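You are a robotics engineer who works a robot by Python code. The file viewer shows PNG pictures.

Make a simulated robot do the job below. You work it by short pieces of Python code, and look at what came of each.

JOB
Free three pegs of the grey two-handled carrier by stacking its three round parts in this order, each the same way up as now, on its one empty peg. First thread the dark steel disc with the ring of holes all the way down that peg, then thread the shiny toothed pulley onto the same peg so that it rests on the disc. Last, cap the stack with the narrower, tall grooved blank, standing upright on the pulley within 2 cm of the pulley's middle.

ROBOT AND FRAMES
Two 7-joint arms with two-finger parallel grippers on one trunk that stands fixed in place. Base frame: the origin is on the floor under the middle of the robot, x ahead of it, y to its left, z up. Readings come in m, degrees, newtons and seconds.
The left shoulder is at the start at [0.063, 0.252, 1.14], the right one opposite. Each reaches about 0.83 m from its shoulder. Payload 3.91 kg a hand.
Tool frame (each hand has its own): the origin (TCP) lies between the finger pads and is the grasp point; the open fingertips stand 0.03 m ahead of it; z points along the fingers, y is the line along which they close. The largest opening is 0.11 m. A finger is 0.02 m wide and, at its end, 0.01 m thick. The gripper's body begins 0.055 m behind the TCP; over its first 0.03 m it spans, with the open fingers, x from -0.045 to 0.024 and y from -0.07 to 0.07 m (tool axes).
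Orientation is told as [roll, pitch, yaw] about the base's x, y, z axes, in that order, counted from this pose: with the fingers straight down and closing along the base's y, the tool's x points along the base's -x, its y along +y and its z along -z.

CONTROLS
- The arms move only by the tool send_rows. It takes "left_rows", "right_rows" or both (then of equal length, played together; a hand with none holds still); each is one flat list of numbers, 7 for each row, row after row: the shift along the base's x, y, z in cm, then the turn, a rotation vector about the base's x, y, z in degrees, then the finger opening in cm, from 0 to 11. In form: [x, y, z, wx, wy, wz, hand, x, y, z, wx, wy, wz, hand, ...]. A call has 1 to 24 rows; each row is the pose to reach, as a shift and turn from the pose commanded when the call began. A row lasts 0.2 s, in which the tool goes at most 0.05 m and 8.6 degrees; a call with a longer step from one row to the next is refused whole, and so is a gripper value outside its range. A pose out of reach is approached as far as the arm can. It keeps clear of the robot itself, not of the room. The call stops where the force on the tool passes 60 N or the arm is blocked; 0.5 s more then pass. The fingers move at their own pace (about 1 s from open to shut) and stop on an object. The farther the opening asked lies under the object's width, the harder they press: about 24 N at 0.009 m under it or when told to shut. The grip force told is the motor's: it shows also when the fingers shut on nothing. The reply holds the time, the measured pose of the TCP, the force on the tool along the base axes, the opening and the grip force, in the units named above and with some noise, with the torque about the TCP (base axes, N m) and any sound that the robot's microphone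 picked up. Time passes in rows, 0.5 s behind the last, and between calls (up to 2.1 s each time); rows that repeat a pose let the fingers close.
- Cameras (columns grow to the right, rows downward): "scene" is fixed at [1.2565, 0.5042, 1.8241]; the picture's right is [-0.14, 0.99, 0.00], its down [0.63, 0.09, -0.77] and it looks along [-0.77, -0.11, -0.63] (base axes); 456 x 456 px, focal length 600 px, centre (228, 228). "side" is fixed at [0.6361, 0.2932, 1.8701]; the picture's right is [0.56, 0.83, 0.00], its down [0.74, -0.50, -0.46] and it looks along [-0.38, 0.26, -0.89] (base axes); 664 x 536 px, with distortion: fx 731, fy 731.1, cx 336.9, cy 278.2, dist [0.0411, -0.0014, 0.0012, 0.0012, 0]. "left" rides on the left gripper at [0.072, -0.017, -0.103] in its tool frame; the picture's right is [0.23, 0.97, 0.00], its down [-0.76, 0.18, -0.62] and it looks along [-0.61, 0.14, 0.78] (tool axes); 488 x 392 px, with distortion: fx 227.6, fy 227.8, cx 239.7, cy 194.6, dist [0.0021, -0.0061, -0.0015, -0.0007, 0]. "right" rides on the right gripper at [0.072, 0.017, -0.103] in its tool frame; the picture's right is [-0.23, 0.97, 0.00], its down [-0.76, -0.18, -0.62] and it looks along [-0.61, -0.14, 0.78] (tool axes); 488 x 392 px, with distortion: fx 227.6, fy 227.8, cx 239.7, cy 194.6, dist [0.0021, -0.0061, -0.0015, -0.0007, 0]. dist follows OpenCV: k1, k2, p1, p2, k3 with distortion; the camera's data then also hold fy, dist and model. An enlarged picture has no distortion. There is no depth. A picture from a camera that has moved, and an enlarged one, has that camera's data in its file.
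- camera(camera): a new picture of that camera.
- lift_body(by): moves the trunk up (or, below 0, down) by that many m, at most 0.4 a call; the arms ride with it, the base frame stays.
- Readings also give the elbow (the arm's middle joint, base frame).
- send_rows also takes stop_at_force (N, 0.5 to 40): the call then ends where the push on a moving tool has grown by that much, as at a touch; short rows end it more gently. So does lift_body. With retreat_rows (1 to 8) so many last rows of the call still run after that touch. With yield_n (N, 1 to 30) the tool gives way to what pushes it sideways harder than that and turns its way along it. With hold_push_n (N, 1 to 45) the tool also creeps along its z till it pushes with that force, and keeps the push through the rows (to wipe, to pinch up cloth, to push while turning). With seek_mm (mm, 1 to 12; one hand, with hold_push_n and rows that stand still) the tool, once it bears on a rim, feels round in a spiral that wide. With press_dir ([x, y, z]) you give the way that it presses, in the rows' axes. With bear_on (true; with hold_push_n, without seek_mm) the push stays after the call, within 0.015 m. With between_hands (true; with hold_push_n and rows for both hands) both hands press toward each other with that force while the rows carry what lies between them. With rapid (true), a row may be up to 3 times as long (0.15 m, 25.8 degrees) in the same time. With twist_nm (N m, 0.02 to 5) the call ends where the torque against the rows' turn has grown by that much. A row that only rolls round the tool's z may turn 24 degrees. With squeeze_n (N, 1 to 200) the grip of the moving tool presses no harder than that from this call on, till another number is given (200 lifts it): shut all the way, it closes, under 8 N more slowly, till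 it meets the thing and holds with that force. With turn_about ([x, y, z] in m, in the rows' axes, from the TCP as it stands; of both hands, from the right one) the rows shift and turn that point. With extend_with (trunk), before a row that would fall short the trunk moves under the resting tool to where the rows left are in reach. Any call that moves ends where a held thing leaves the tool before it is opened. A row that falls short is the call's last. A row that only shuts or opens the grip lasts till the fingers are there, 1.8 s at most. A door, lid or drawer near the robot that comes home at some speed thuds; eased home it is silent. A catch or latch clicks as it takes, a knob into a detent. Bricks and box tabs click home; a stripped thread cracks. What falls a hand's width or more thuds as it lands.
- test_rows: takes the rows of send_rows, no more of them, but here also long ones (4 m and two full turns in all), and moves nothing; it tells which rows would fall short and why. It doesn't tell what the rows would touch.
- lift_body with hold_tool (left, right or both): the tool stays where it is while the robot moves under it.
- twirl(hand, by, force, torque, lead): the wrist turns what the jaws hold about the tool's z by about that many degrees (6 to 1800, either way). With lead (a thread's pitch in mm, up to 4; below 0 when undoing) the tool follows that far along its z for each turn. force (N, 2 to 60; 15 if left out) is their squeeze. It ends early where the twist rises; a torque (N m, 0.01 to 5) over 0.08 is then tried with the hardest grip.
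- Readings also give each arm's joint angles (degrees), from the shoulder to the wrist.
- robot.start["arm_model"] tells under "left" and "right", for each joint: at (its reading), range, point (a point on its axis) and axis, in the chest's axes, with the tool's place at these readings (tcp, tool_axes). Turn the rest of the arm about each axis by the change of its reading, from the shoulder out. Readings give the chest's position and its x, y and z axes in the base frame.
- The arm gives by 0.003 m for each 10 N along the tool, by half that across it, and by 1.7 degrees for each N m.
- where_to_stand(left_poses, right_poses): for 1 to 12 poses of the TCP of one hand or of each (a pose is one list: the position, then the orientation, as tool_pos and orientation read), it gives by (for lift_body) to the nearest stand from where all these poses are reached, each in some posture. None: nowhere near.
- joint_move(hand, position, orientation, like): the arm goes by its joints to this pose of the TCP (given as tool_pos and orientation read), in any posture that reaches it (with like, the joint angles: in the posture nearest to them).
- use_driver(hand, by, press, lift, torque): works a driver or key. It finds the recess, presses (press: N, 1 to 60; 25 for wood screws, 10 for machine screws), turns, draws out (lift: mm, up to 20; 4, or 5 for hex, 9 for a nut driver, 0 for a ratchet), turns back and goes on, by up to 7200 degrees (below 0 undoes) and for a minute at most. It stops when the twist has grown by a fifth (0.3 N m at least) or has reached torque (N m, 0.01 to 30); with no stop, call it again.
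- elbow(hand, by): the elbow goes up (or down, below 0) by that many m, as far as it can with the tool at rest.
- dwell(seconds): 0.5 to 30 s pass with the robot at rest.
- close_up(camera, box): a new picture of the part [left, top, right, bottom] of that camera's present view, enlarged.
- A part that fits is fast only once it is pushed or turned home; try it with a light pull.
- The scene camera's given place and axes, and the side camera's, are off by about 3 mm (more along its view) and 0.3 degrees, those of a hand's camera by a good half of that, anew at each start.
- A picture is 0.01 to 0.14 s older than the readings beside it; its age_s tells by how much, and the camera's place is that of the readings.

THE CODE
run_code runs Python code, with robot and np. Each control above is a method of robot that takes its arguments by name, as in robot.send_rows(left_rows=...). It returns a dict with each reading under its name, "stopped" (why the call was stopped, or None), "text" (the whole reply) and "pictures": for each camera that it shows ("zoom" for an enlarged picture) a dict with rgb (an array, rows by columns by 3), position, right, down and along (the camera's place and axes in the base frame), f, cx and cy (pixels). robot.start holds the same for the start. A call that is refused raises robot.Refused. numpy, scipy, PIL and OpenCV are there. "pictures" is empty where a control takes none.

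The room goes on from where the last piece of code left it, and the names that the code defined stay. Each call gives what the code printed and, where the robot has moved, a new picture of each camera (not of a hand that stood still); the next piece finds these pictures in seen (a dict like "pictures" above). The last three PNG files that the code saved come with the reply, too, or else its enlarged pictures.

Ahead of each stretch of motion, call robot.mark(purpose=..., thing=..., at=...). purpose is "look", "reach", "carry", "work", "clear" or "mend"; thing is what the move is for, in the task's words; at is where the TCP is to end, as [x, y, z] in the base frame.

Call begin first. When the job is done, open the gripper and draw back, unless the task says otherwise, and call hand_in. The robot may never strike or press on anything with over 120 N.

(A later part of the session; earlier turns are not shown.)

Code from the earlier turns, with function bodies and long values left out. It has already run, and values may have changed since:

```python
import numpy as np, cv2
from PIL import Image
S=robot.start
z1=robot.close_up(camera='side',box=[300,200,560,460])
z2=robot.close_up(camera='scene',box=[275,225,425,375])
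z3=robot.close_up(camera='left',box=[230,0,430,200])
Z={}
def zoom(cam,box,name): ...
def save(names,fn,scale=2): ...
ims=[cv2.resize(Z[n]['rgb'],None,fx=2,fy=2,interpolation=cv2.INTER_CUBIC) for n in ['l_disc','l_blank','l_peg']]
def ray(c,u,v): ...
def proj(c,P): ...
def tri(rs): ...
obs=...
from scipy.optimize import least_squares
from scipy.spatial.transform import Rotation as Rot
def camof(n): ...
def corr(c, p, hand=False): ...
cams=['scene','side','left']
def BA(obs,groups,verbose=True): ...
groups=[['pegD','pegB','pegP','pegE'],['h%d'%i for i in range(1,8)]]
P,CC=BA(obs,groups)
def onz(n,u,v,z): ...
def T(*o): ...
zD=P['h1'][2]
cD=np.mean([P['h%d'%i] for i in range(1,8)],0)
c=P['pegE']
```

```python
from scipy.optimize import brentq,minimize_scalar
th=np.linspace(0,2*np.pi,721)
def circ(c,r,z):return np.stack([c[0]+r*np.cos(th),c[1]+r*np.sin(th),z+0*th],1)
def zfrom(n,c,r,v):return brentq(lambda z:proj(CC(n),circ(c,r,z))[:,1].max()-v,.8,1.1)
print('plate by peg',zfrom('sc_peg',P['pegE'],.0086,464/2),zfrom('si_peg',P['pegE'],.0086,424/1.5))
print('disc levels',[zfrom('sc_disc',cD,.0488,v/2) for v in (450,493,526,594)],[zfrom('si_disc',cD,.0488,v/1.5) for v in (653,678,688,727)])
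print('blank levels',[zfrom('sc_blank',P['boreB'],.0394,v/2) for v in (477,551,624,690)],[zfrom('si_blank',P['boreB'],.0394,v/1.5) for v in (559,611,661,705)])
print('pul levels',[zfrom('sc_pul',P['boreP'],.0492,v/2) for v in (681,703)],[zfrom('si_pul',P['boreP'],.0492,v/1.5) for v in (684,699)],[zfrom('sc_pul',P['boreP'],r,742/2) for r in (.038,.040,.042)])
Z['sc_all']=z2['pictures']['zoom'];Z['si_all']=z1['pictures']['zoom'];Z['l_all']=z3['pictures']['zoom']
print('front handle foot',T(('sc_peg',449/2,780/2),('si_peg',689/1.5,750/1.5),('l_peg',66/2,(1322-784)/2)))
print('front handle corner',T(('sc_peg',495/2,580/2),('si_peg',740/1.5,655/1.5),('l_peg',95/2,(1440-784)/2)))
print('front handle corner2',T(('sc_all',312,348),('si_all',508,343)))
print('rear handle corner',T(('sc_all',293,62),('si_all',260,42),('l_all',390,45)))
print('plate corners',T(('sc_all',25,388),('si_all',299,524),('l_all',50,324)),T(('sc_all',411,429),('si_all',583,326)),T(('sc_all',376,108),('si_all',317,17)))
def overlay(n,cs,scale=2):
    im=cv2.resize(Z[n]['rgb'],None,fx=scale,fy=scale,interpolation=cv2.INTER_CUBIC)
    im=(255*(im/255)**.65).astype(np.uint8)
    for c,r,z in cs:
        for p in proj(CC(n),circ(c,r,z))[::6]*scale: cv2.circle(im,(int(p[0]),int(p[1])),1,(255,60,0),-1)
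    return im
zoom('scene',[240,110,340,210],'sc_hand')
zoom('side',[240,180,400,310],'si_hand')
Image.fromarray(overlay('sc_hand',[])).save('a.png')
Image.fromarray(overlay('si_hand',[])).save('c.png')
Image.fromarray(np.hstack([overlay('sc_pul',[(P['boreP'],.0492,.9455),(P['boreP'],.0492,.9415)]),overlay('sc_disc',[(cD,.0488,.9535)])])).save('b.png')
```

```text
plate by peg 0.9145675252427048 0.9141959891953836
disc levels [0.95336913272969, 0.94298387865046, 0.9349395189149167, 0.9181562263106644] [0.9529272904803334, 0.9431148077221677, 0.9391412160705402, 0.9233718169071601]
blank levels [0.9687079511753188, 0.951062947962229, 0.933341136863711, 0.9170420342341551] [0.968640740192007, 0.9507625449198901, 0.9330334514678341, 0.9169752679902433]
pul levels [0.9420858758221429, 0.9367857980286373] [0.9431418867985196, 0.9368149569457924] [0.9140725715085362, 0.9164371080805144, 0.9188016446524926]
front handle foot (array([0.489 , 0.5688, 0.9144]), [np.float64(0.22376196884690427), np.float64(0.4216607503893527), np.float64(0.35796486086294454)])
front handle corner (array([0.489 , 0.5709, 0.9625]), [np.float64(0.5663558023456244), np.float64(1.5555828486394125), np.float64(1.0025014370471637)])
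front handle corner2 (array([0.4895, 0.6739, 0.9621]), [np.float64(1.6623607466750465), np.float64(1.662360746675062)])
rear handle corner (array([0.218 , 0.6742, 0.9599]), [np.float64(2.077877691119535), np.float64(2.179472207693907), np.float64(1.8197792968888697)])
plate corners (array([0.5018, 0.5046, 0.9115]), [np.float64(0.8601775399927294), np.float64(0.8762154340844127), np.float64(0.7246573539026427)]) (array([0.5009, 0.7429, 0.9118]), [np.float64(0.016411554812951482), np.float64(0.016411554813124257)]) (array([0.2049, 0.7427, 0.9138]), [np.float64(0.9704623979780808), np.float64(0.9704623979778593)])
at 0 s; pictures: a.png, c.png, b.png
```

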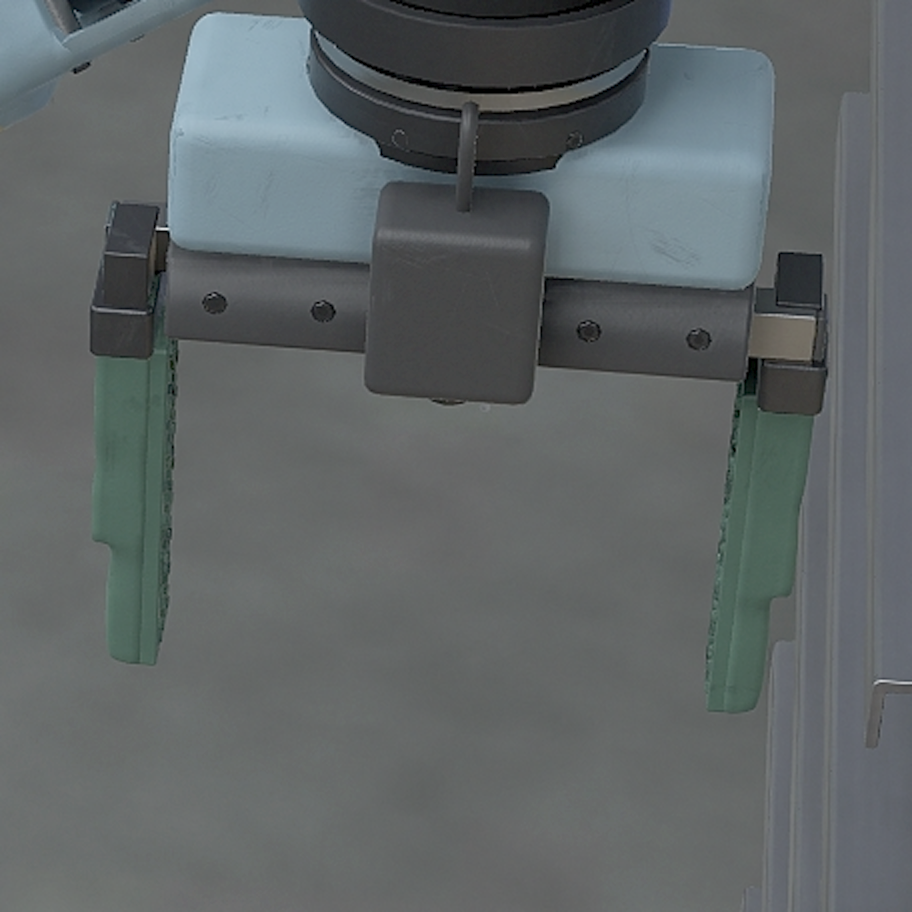

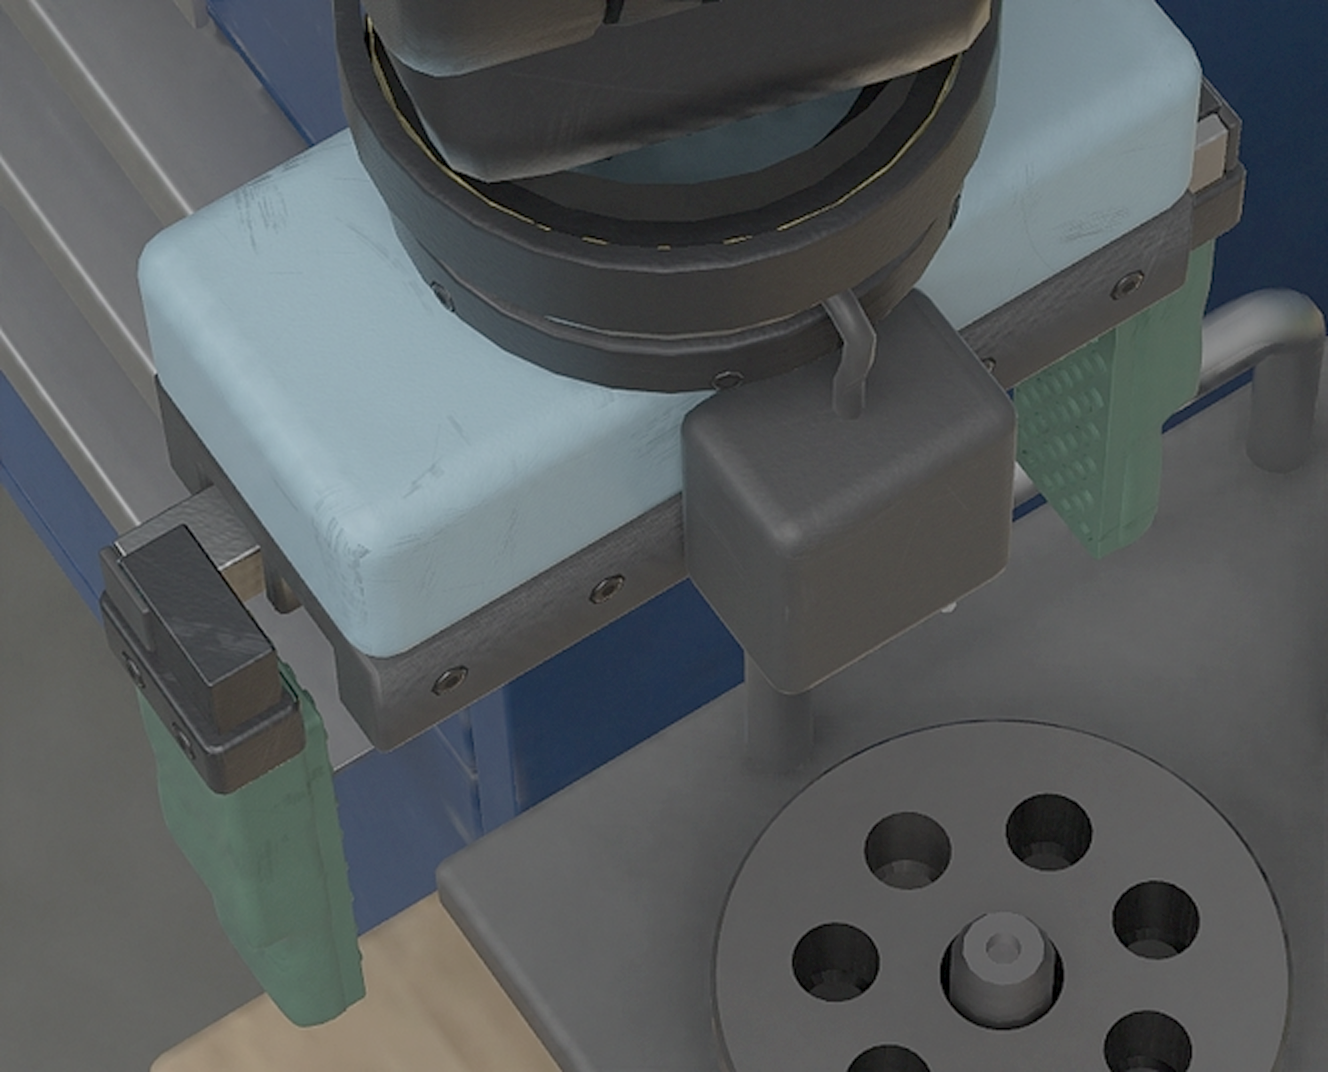

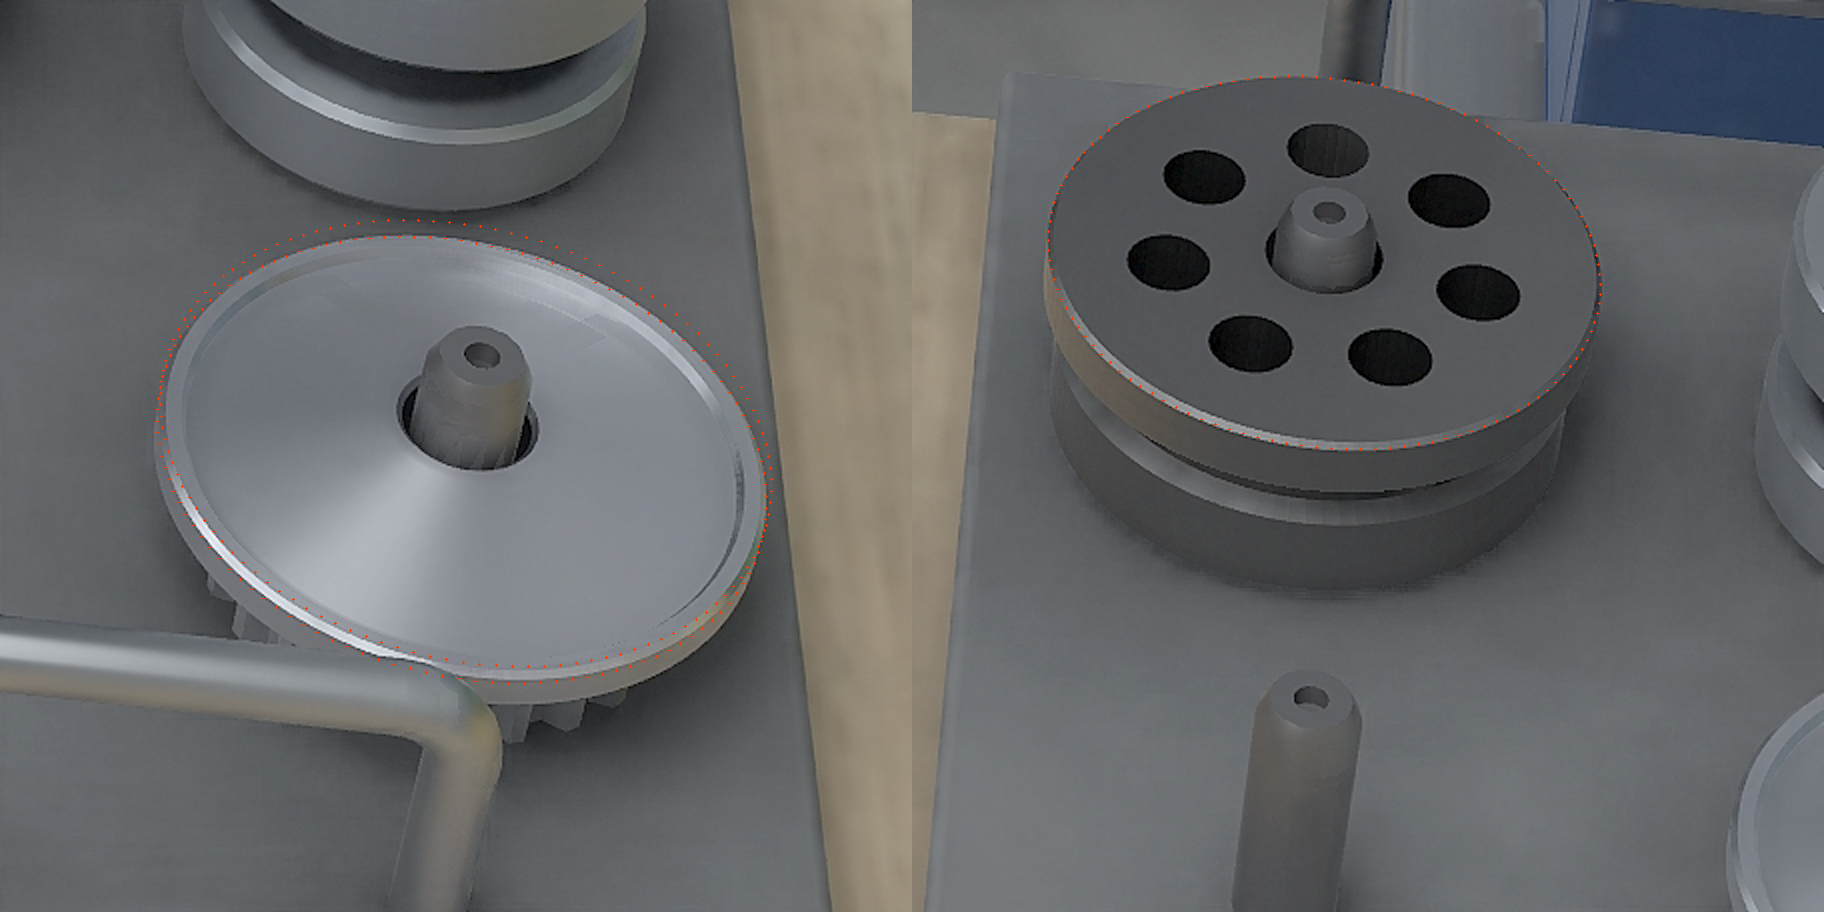

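```python
zoom('scene',[320,50,456,270],'sc_cart');zoom('side',[340,0,560,180],'si_cart')
def rows_to(cur,way,yaw0=0):
    # way: list of (pos,yaw,open_cm) absolute
    r=[]
    for p,y,o in way: r+=list((np.array(p)-cur)*100)+[0,0,y-yaw0,o]
    return [float(a) for a in r]
cur=np.array(S['left_tool_pos'])
for yaw in (0,30):
    w=[([.2935,.5637,1.02],yaw,11),([.2935,.5637,.953],yaw,11),([.4135,.5637,1.02],yaw,11),([.4135,.5637,.953],yaw,11),([.4135,.6837,1.02],yaw,11),([.4135,.6837,.948],yaw,11),([.2935,.6837,.96],yaw,11),([.4135,.5637,1.12],yaw,11)]
    print(robot.test_rows(left_rows=rows_to(cur,w))['text'])
```

```text
every row is in reach
every row is in reach
at 0 s; pictures: scene, side, 018_zoom.png, 019_zoom.png
```

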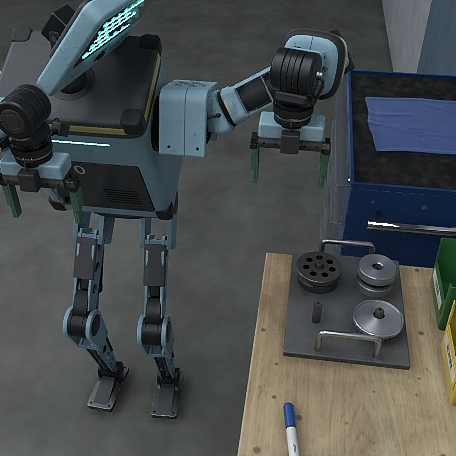

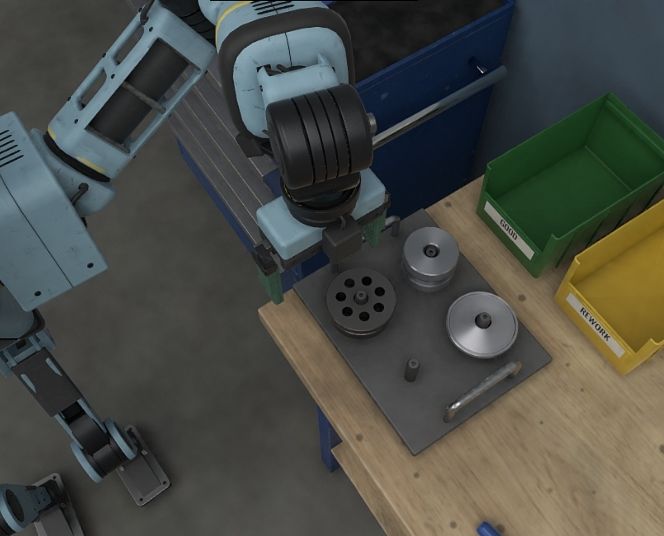

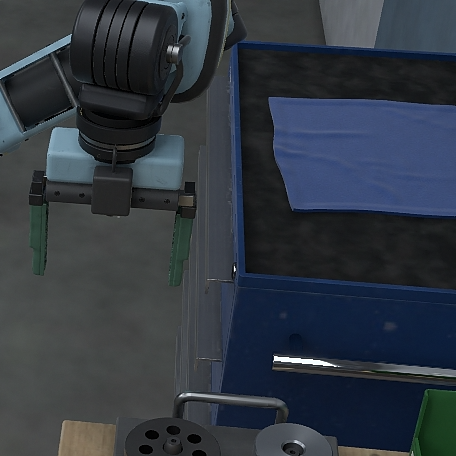

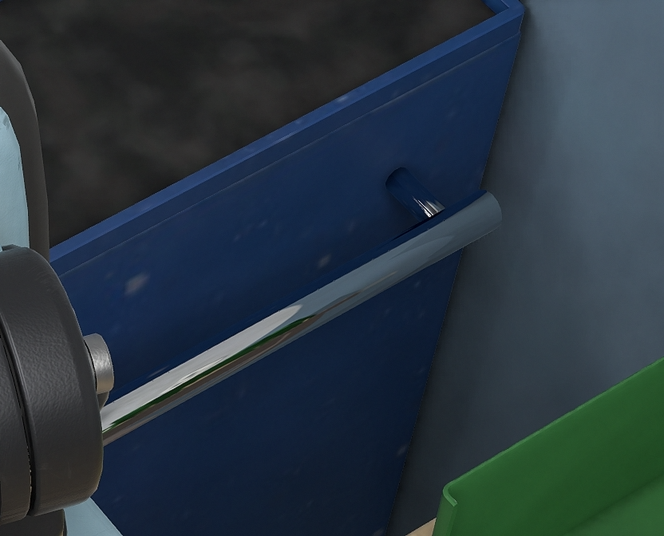

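```python
def line2(a,b):
    pl=[]
    for n,p,q in (a,b):
        o,d1=ray(CC(n),*p);_,d2=ray(CC(n),*q);N=np.cross(d1,d2);pl.append((N,N@o))
    return [np.linalg.solve(np.array([pl[0][0],pl[1][0],[0,1,0]]),[pl[0][1],pl[1][1],y]) for y in (.65,.9)]
bar=line2(('sc_cart',(275,361),(455,375)),('si_cart',(104,422),(492,211)))
rim=line2(('sc_cart',(240,275),(455,291)),('si_cart',(52,252),(512,10)))
print(bar,rim)
assert bar[0][2]<1.0 and rim[0][2]<1.05 and bar[0][0]<.17
cmd=dict(p=cur.copy(),yaw=0.0,o=11.0)
def go(way,**kw):
    r=robot.send_rows(left_rows=rows_to(cmd['p'],way,cmd['yaw']),**kw)
    cmd.update(p=np.array(way[-1][0],float),yaw=way[-1][1],o=way[-1][2])
    print('stopped:',r['stopped'],'cmd',cmd)
    print({k:v for k,v in r.items() if k.startswith('left') or 'sound' in k or k in('t','chest position')})
    return r
def ease(n):
    s=np.arange(1,n+1)/n;return s*s*(3-2*s)
def bez(pts,s):
    pts=[np.array(p,float) for p in pts]
    while len(pts)>1: pts=[a+(b-a)*s for a,b in zip(pts,pts[1:])]
    return pts[0]
tgt=np.array([.2935,.5637,1.02])
robot.mark(purpose='reach',thing='dark steel disc with the ring of holes',at=[.2935,.5637,.953])
r=go([(bez([cur,tgt+[0,0,.10],tgt],s),30*s,11) for s in ease(10)])
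```

```text
[array([0.0401, 0.65  , 0.8822]), array([0.0473, 0.9   , 0.8911])] [array([-0.0162,  0.65  ,  0.9656]), array([-0.014,  0.9  ,  0.969])]
stopped: None cmd {'p': array([0.2935, 0.5637, 1.02  ]), 'yaw': np.float64(30.0), 'o': 11}
{'t': 2.5, 'left_tool_pos': [0.2947, 0.5632, 1.0191], 'left_orientation': [0.0, 0.0, 29.9], 'left_force': [-0.3, -0.2, 0.6], 'left_wrist_torque': [0.02, 0.01, 0.0], 'left_opening': 0.1101, 'left_gripper_force': 0.1, 'left_joint angles': [63.3, 119.8, -44.7, 115.1, 110.0, -76.8, 32.8], 'left_elbow': [-0.0106, 0.5522, 1.2697], "left joints allow a turn about the tool's z of": [210.0, -160.0], 'chest position': [0.0459, 0.0014, 1.1488]}
at 2 s; pictures: scene, left, side
```

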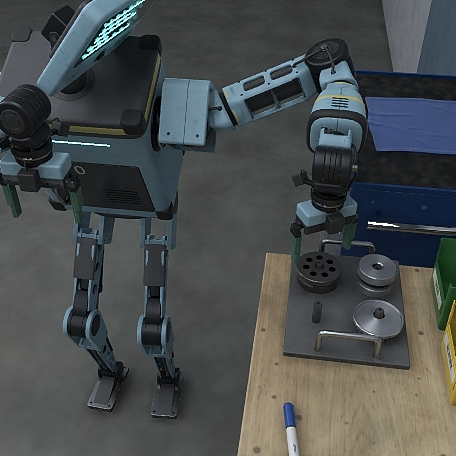

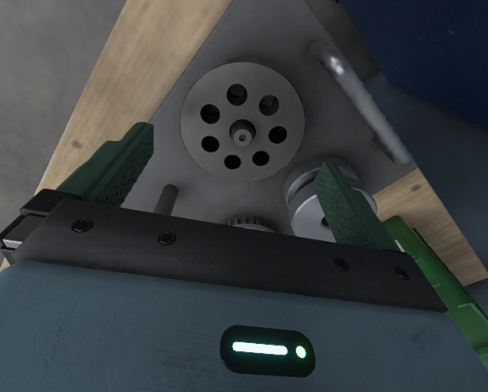

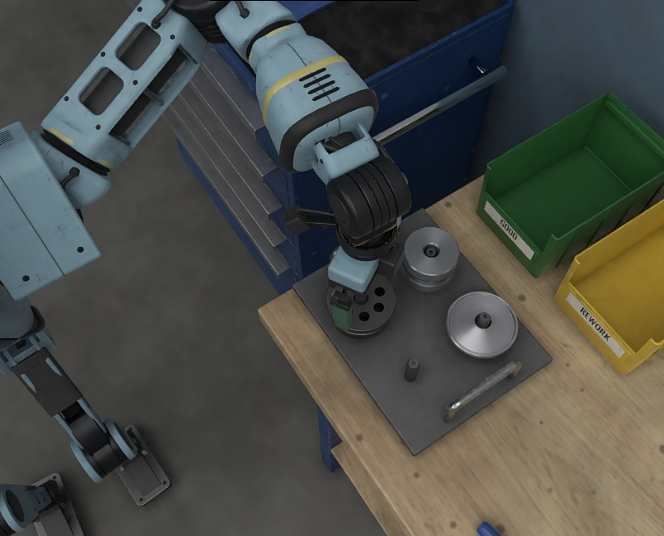

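```python
zoom('left',[165,55,325,185],'l2_disc')
zoom('left',[110,80,380,230],'l2_f')
zoom('scene',[285,215,361,291],'sc_f2')
zoom('side',[306,258,417,348],'si_f2')
def marks(n,c,pts,scale=2):
    im=cv2.resize(Z[n]['rgb'],None,fx=scale,fy=scale,interpolation=cv2.INTER_CUBIC)
    im=(255*(im/255)**.65).astype(np.uint8)
    for p in proj(c,np.array(pts))*scale: cv2.circle(im,(int(p[0]),int(p[1])),2,(255,60,0),-1)
    return im
def tips(r):
    R=Rot.from_euler('xyz',r['left_orientation'],degrees=True).as_matrix();o=r['left_opening']/2
    return [np.array(r['left_tool_pos'])+R@[x,y,z] for x in(-.01,0,.01) for y in(-o,o) for z in(-.03,0)]
pts=[P[k] for k in P]+tips(r)
Image.fromarray(np.hstack([marks('l2_disc',CC('l2_disc'),pts),marks('l2_f',CC('l2_f'),pts)])).save('a.png')
Image.fromarray(marks('sc_f2',CC('sc_f2'),pts)).save('b.png')
Image.fromarray(marks('si_f2',CC('si_f2'),pts)).save('c.png')
for k in P: print(k,proj(CC('l2_disc'),P[k])*2)
print({a:b for a,b in Z['l2_disc'].items() if a!='rgb'},{a:b for a,b in seen['left'].items() if a!='rgb'})
```

```text
pegD [474.4514 501.7447]
pegB [1017.5525  978.8062]
pegP [ 497.7215 1293.8922]
pegE [ -31.485  1004.5825]
h1 [635.3024 304.613 ]
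h2 [688.8598 483.206 ]
h3 [585.6313 625.0381]
h4 [414.2664 647.1582]
h5 [278.9338 539.289 ]
h6 [277.9289 358.2255]
h7 [441.3741 241.0702]
boreB [1030.5715 1003.9111]
boreP [ 496.1095 1229.6631]
{'position': array([0.2415, 0.5121, 1.1234]), 'right': array([-0.6815,  0.7318, -0.001 ]), 'down': array([0.5711, 0.5328, 0.6245]), 'along': array([ 0.4574,  0.425 , -0.781 ]), 'f': 687.4, 'cx': 227.7, 'cy': 420.4, 'age_s': 0.031} {'position': array([0.2415, 0.5121, 1.1234]), 'right': array([-0.6815,  0.7318, -0.001 ]), 'down': array([0.5711, 0.5328, 0.6245]), 'along': array([ 0.4574,  0.425 , -0.781 ]), 'f': 227.6, 'cx': 239.7, 'cy': 194.6, 'fy': 227.8, 'dist': array([ 0.0021, -0.0061, -0.0015, -0.0007,  0.    ]), 'model': 'radial', 'age_s': 0.031}
at 2 s; pictures: a.png, b.png, c.png
```

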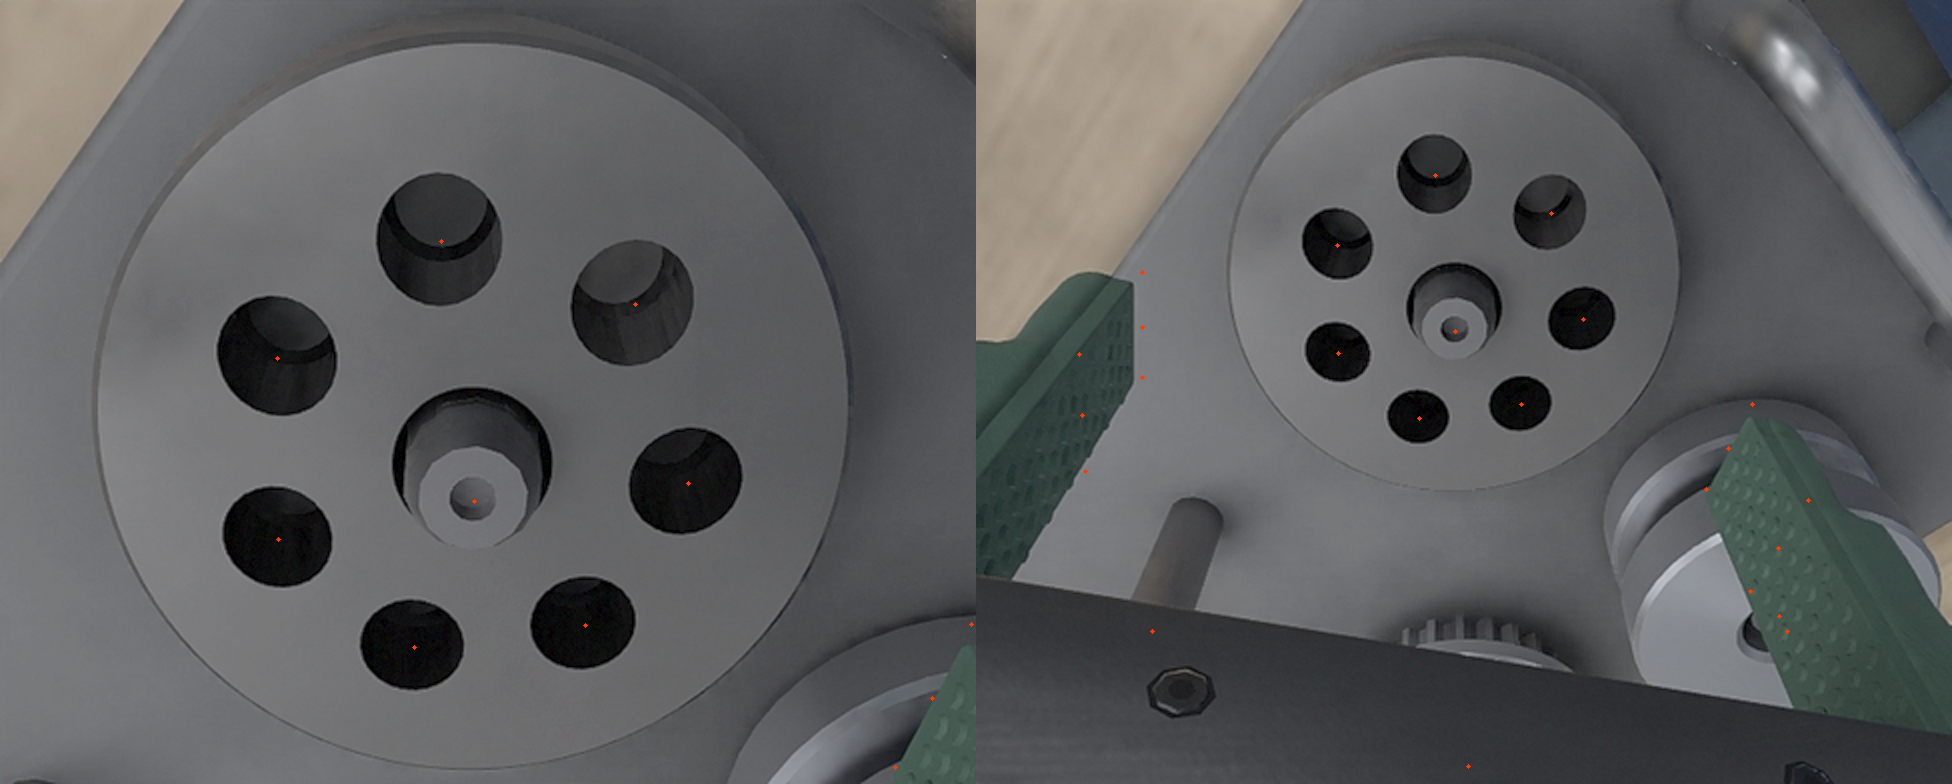

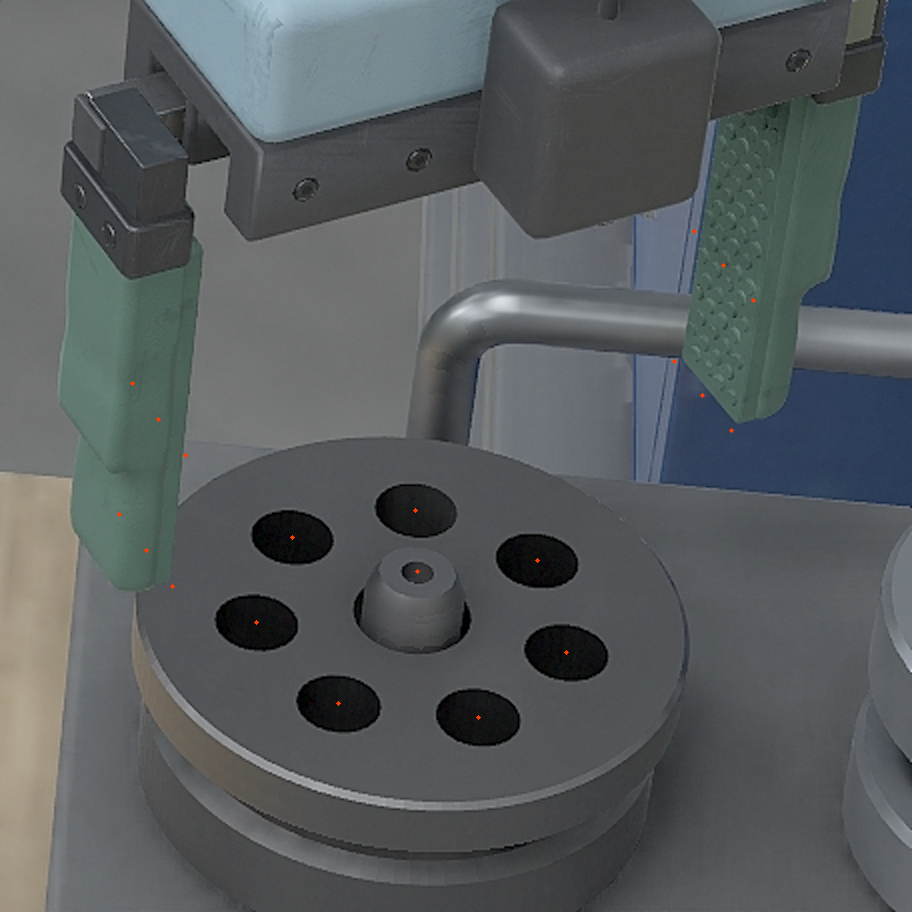

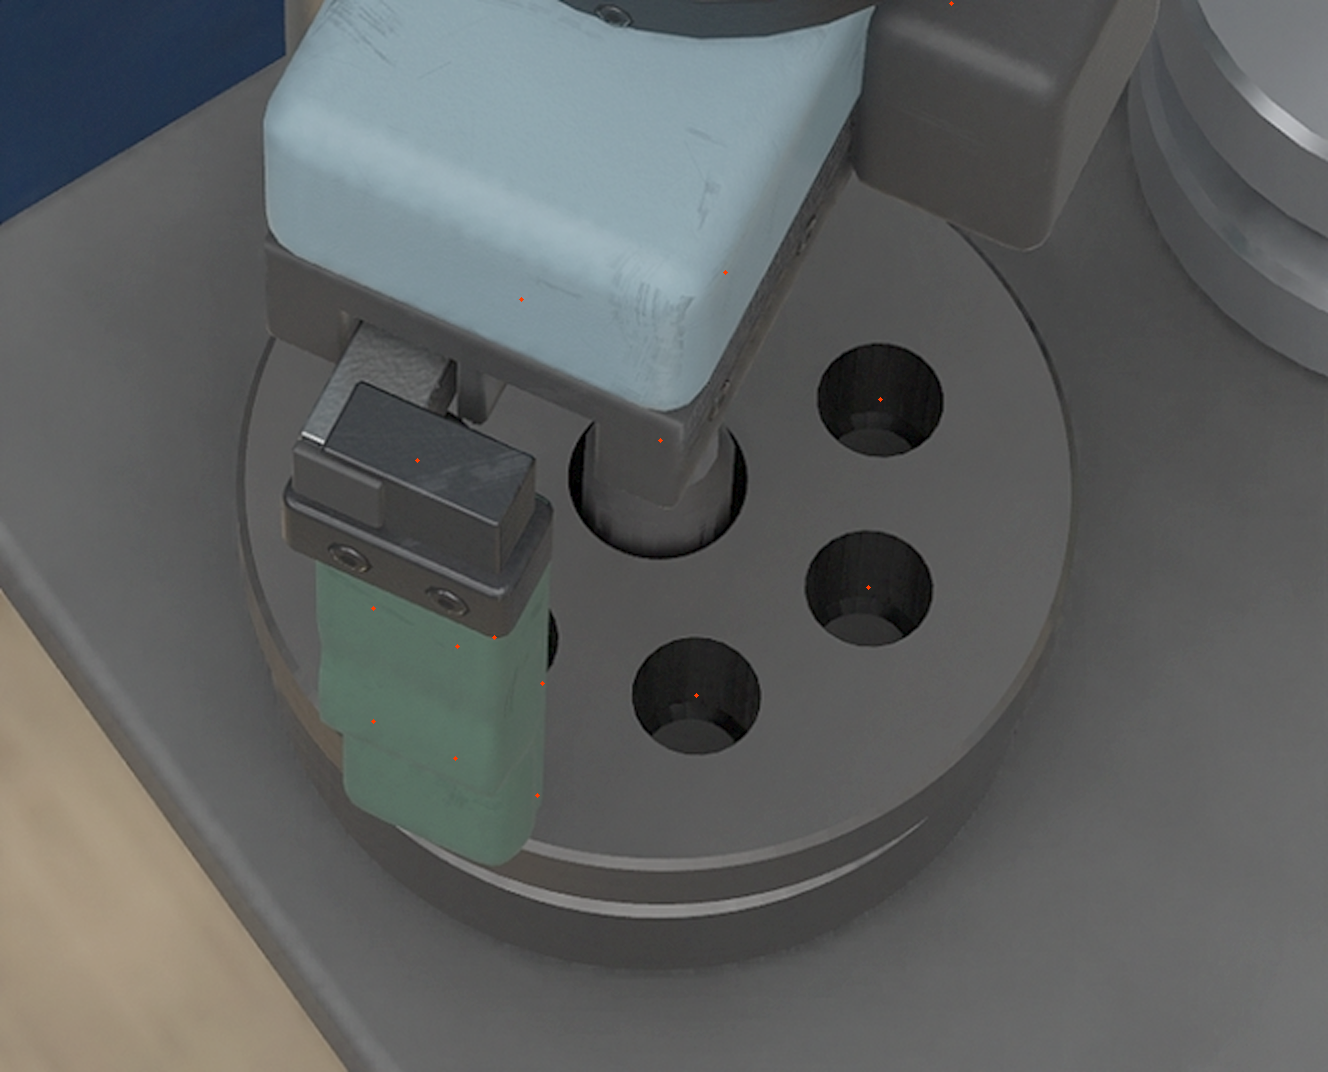

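```python
def line(p,n,o=None,yaw=None):
    p0=cmd['p'];o0=cmd['o'];y0=cmd['yaw']
    o=o0 if o is None else o;yaw=y0 if yaw is None else yaw
    return [(p0+(np.array(p)-p0)*s,y0+(yaw-y0)*s,o0+(o-o0)*s) for s in ease(n)]
g=np.array([.2925,.5640,.953])
r=go(line(g,6))
if r['stopped'] is None and np.linalg.norm(r['left_force'])<4:
    r=go([(g,30,8.4)])
zoom('left',[130,70,390,270],'l3');zoom('scene',[280,230,356,306],'sc_3')
Image.fromarray(marks('l3',CC('l3'),list(P.values()))).save('a.png')
Image.fromarray(marks('sc_3',CC('sc_3'),list(P.values()))).save('b.png')
```

```text
stopped: None cmd {'p': array([0.2925, 0.564 , 0.953 ]), 'yaw': np.float64(30.0), 'o': np.float64(11.0)}
{'t': 4.1, 'left_tool_pos': [0.2911, 0.5654, 0.9539], 'left_orientation': [0.0, 0.0, 29.9], 'left_force': [0.9, -0.8, -0.3], 'left_wrist_torque': [0.01, -0.02, 0.02], 'left_opening': 0.1101, 'left_gripper_force': 0.0, 'left_joint angles': [61.3, 117.1, -53.4, 116.7, 104.0, -67.1, 34.4], 'left_elbow': [0.0033, 0.5603, 1.2557], "left joints allow a turn about the tool's z of": [200.0, -170.0], 'chest position': [0.0459, 0.0014, 1.1488]}
stopped: None cmd {'p': array([0.2925, 0.564 , 0.953 ]), 'yaw': 30, 'o': 8.4}
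{'t': 4.9, 'left_tool_pos': [0.2909, 0.5636, 0.9535], 'left_orientation': [-0.1, 0.0, 29.9], 'left_force': [1.6, -2.4, -0.2], 'left_mean force': [0.94, -1.75, 0.3], 'left_wrist_torque': [-0.08, -0.06, -0.01], 'left_opening': 0.0975, 'left_gripper_force': 24.2, 'left_joint angles': [61.3, 117.0, -53.3, 116.8, 104.1, -67.0, 34.4], 'left_elbow': [0.0033, 0.5603, 1.2557], "left joints allow a turn about the tool's z of": [200.0, -170.0], 'chest position': [0.0461, 0.0011, 1.1488]}
at 5 s; pictures: scene, left, side, a.png, b.png
```

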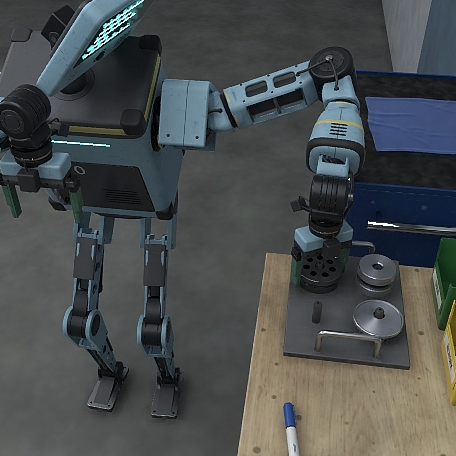

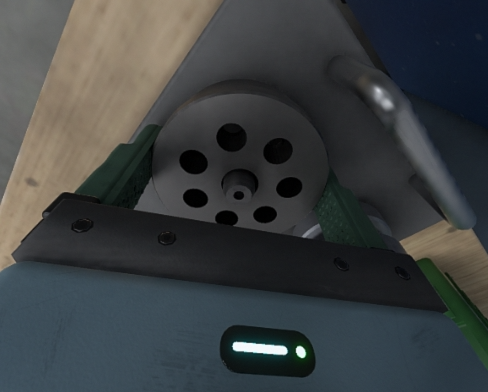

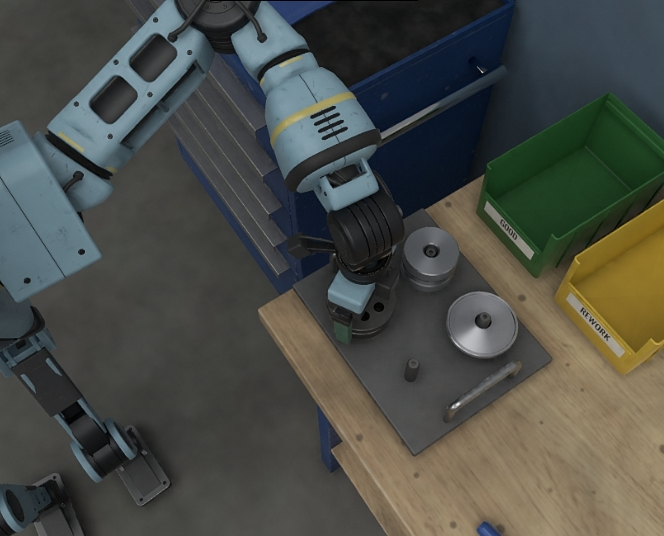

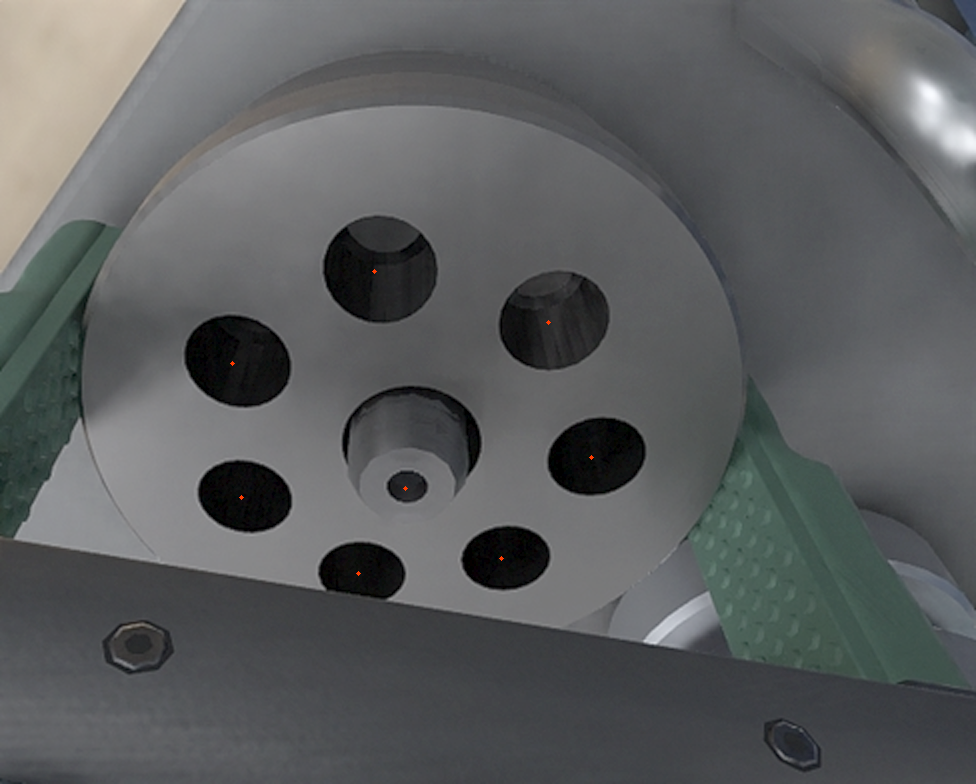

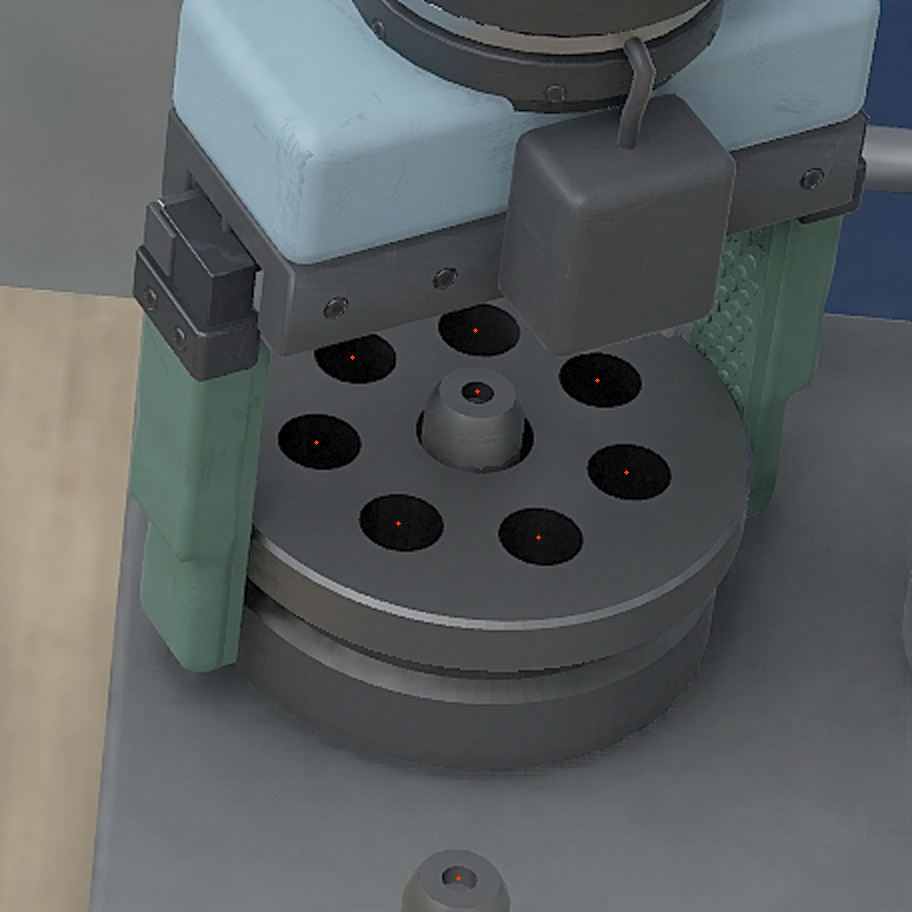

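```python
robot.mark(purpose='carry',thing='dark steel disc with the ring of holes',at=[.4112,.5632,.9535])
r=go(line(g+[0,-.0005,.075],10))
zoom('left',[130,70,390,270],'l4');zoom('scene',[275,205,365,295],'sc_4')
Image.fromarray(marks('l4',CC('l4'),list(P.values()))).save('a.png')
Image.fromarray(marks('sc_4',CC('sc_4'),list(P.values()))).save('b.png')
```

```text
stopped: stopped in row 10 (left hand): the held thing left the tool; the commanded pose is now the measured one cmd {'p': array([0.2925, 0.5635, 1.028 ]), 'yaw': np.float64(30.0), 'o': np.float64(8.4)}
{'t': 7.1, 'left_tool_pos': [0.2907, 0.5646, 1.0292], 'left_orientation': [0.0, 0.0, 29.9], 'left_force': [-0.1, -0.1, -0.3], 'left_wrist_torque': [0.0, 0.01, -0.02], 'left_opening': 0.0842, 'left_gripper_force': 0.1, 'left_joint angles': [63.3, 121.2, -44.1, 115.1, 111.4, -77.3, 32.0], 'left_elbow': [-0.0124, 0.5506, 1.2746], "left joints allow a turn about the tool's z of": [210.0, -160.0], 'chest position': [0.0458, 0.0013, 1.1488]}
at 7 s; pictures: scene, left, side, a.png, b.png
```

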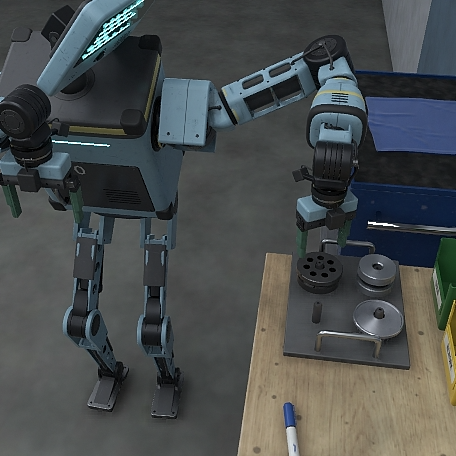

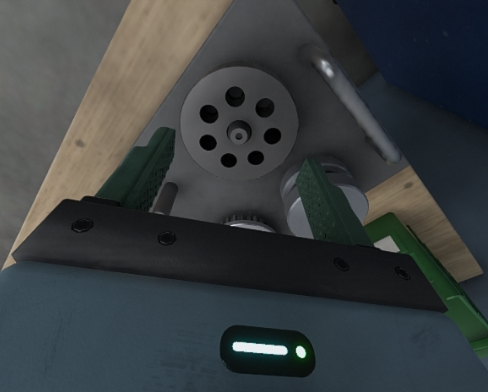

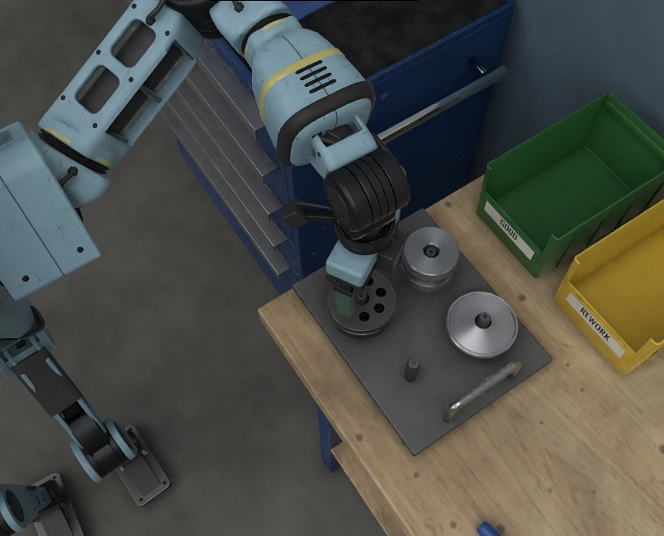

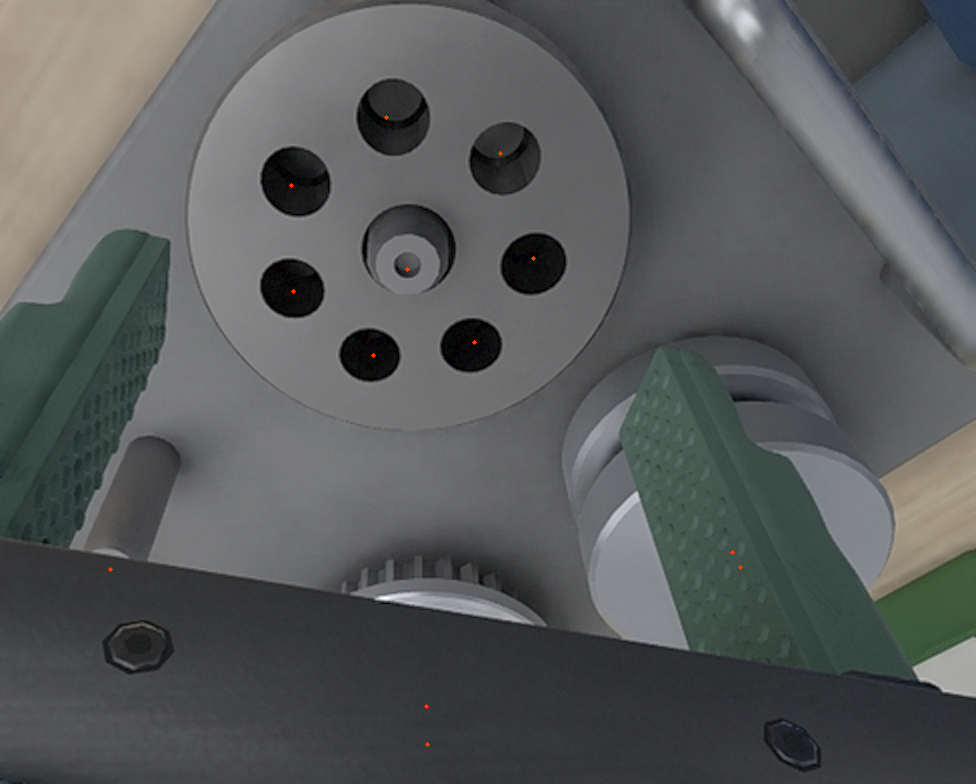

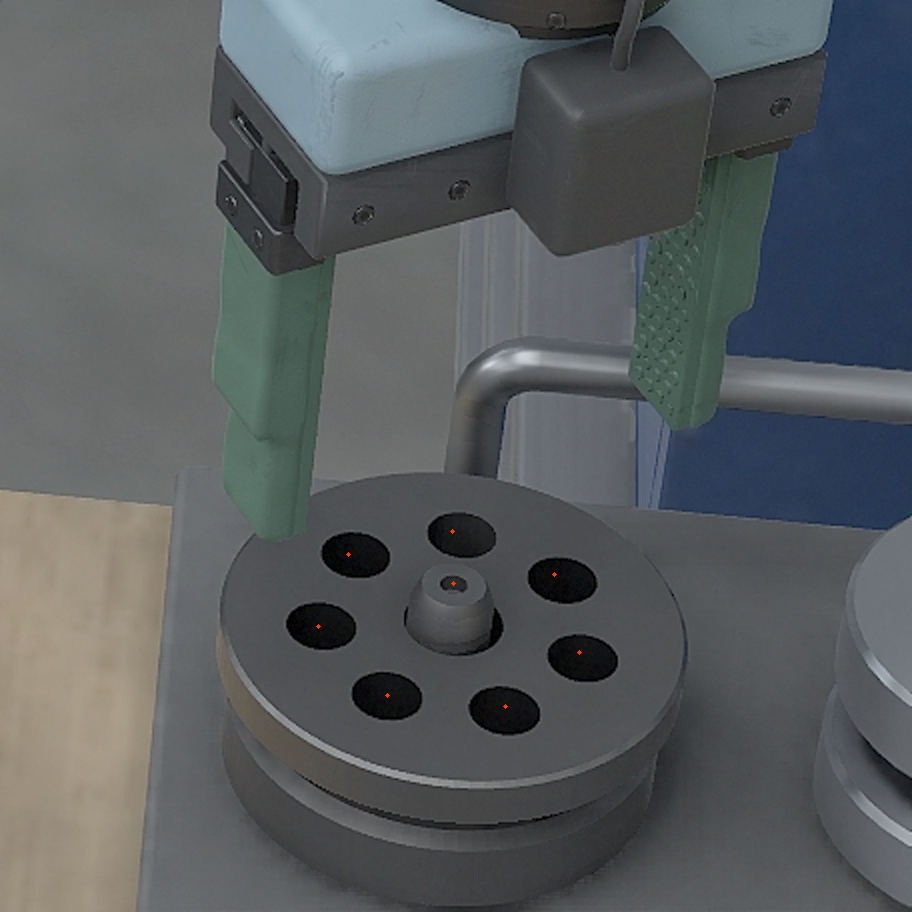

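```python
print(r['text'])
cmd.update(p=np.array(r['left_tool_pos']),yaw=29.9)
hs=[(462,535),(562,580),(582,658),(504,710),(387,695),(321,626),(355,554)]
print(np.mean([onz('sc_4',u/2,v/2,zD) for u,v in hs],0))
# add the second hand-camera view to the adjustment
add={'pegD':(472.5,498.5),'h1':(632,302.5),'h2':(685.5,480.5),'h3':(583,622.5),'h4':(412,644.5),'h5':(277,536.5),'h6':(277,355.5),'h7':(439,239)}
for k,(u,v) in add.items(): obs[k].append(('l2_disc',u/2,(v+(1.5 if k[0]=='h' else 0))/2))
P,CC=BA(obs,groups)
zoom('scene',[295,262,345,300],'sc_5')
im=cv2.resize(Z['sc_5']['rgb'],None,fx=2,fy=2,interpolation=cv2.INTER_CUBIC)
Image.fromarray((255*(im/255)**.45).astype(np.uint8)).save('a.png')
```

```text
t: 7.1
left_tool_pos: [0.2907, 0.5646, 1.0292]
left_orientation: [0.0, 0.0, 29.9]
left_force: [-0.1, -0.1, -0.3]
left_wrist_torque: [0.0, 0.01, -0.02]
left_opening: 0.0842
left_gripper_force: 0.1
left_joint angles: [63.3, 121.2, -44.1, 115.1, 111.4, -77.3, 32.0]
left_elbow: [-0.0124, 0.5506, 1.2746]
right_tool_pos: [0.4294, 0.0477, 1.1633]
right_orientation: [0.0, 0.0, 0.1]
right_force: [0.0, 0.3, -0.1]
right_wrist_torque: [0.01, 0.01, -0.02]
right_opening: 0.1101
right_gripper_force: 0.1
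right_joint angles: [136.5, 3.2, -76.6, 83.0, -71.3, 106.0, -95.1]
right_elbow: [0.3763, -0.2413, 1.2586]
left joints allow a turn about the tool's z of: [210.0, -160.0]
trunk travel left (down, up): [-0.402, 0.112]
chest position: [0.0458, 0.0013, 1.1488]
chest axes: [[0.8945, 0.0, -0.4471], [0.0, 1.0, 0.0001], [0.4471, -0.0001, 0.8945]]
stopped in row 10 (left hand): the held thing left the tool; the commanded pose is now the measured one
[0.2941 0.5645 0.9544]
cost 3.979935631934967 66
scene [ 0.1287 -0.5804 -2.4495] [ 0.2756  0.0034 -0.0217]
side [0.1295 0.7277 0.2156] [-0.1707 -0.0247  0.0269]
left [0.2932 0.0257 0.787 ] [ 0.0279 -0.0308 -0.006 ]
l [-0.0146 -0.0139  0.0377] [ 0.0021 -0.0077 -0.0002]
l2 [ 0.0243  0.0147 -0.0312] [ 0.001   0.0043 -0.0005]
pegD [0.2939 0.5638 0.9637] [0.8 0.9 1.7]
pegB [0.294  0.6839 0.9637] [0.9 1.1 1.7]
pegP [0.414  0.684  0.9638] [1.  1.1 1.7]
pegE [0.4139 0.5638 0.9638] [0.9 0.9 1.7]
h1 [0.2659 0.5639 0.9536] [0.8 0.9 1.8]
h2 [0.2765 0.5858 0.9536] [0.8 1.  1.8]
h3 [0.3001 0.5912 0.9536] [0.8 1.  1.7]
h4 [0.3191 0.5761 0.9536] [0.8 1.  1.7]
h5 [0.319  0.5517 0.9536] [0.8 0.9 1.7]
h6 [0.3001 0.5366 0.9535] [0.8 0.9 1.7]
h7 [0.2764 0.542  0.9535] [0.8 0.9 1.8]
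boreB [0.2938 0.6841 0.9693] [0.9 1.1 1.8]
boreP [0.4141 0.684  0.9485] [1.  1.1 1.8]
at 7 s; pictures: a.png
```

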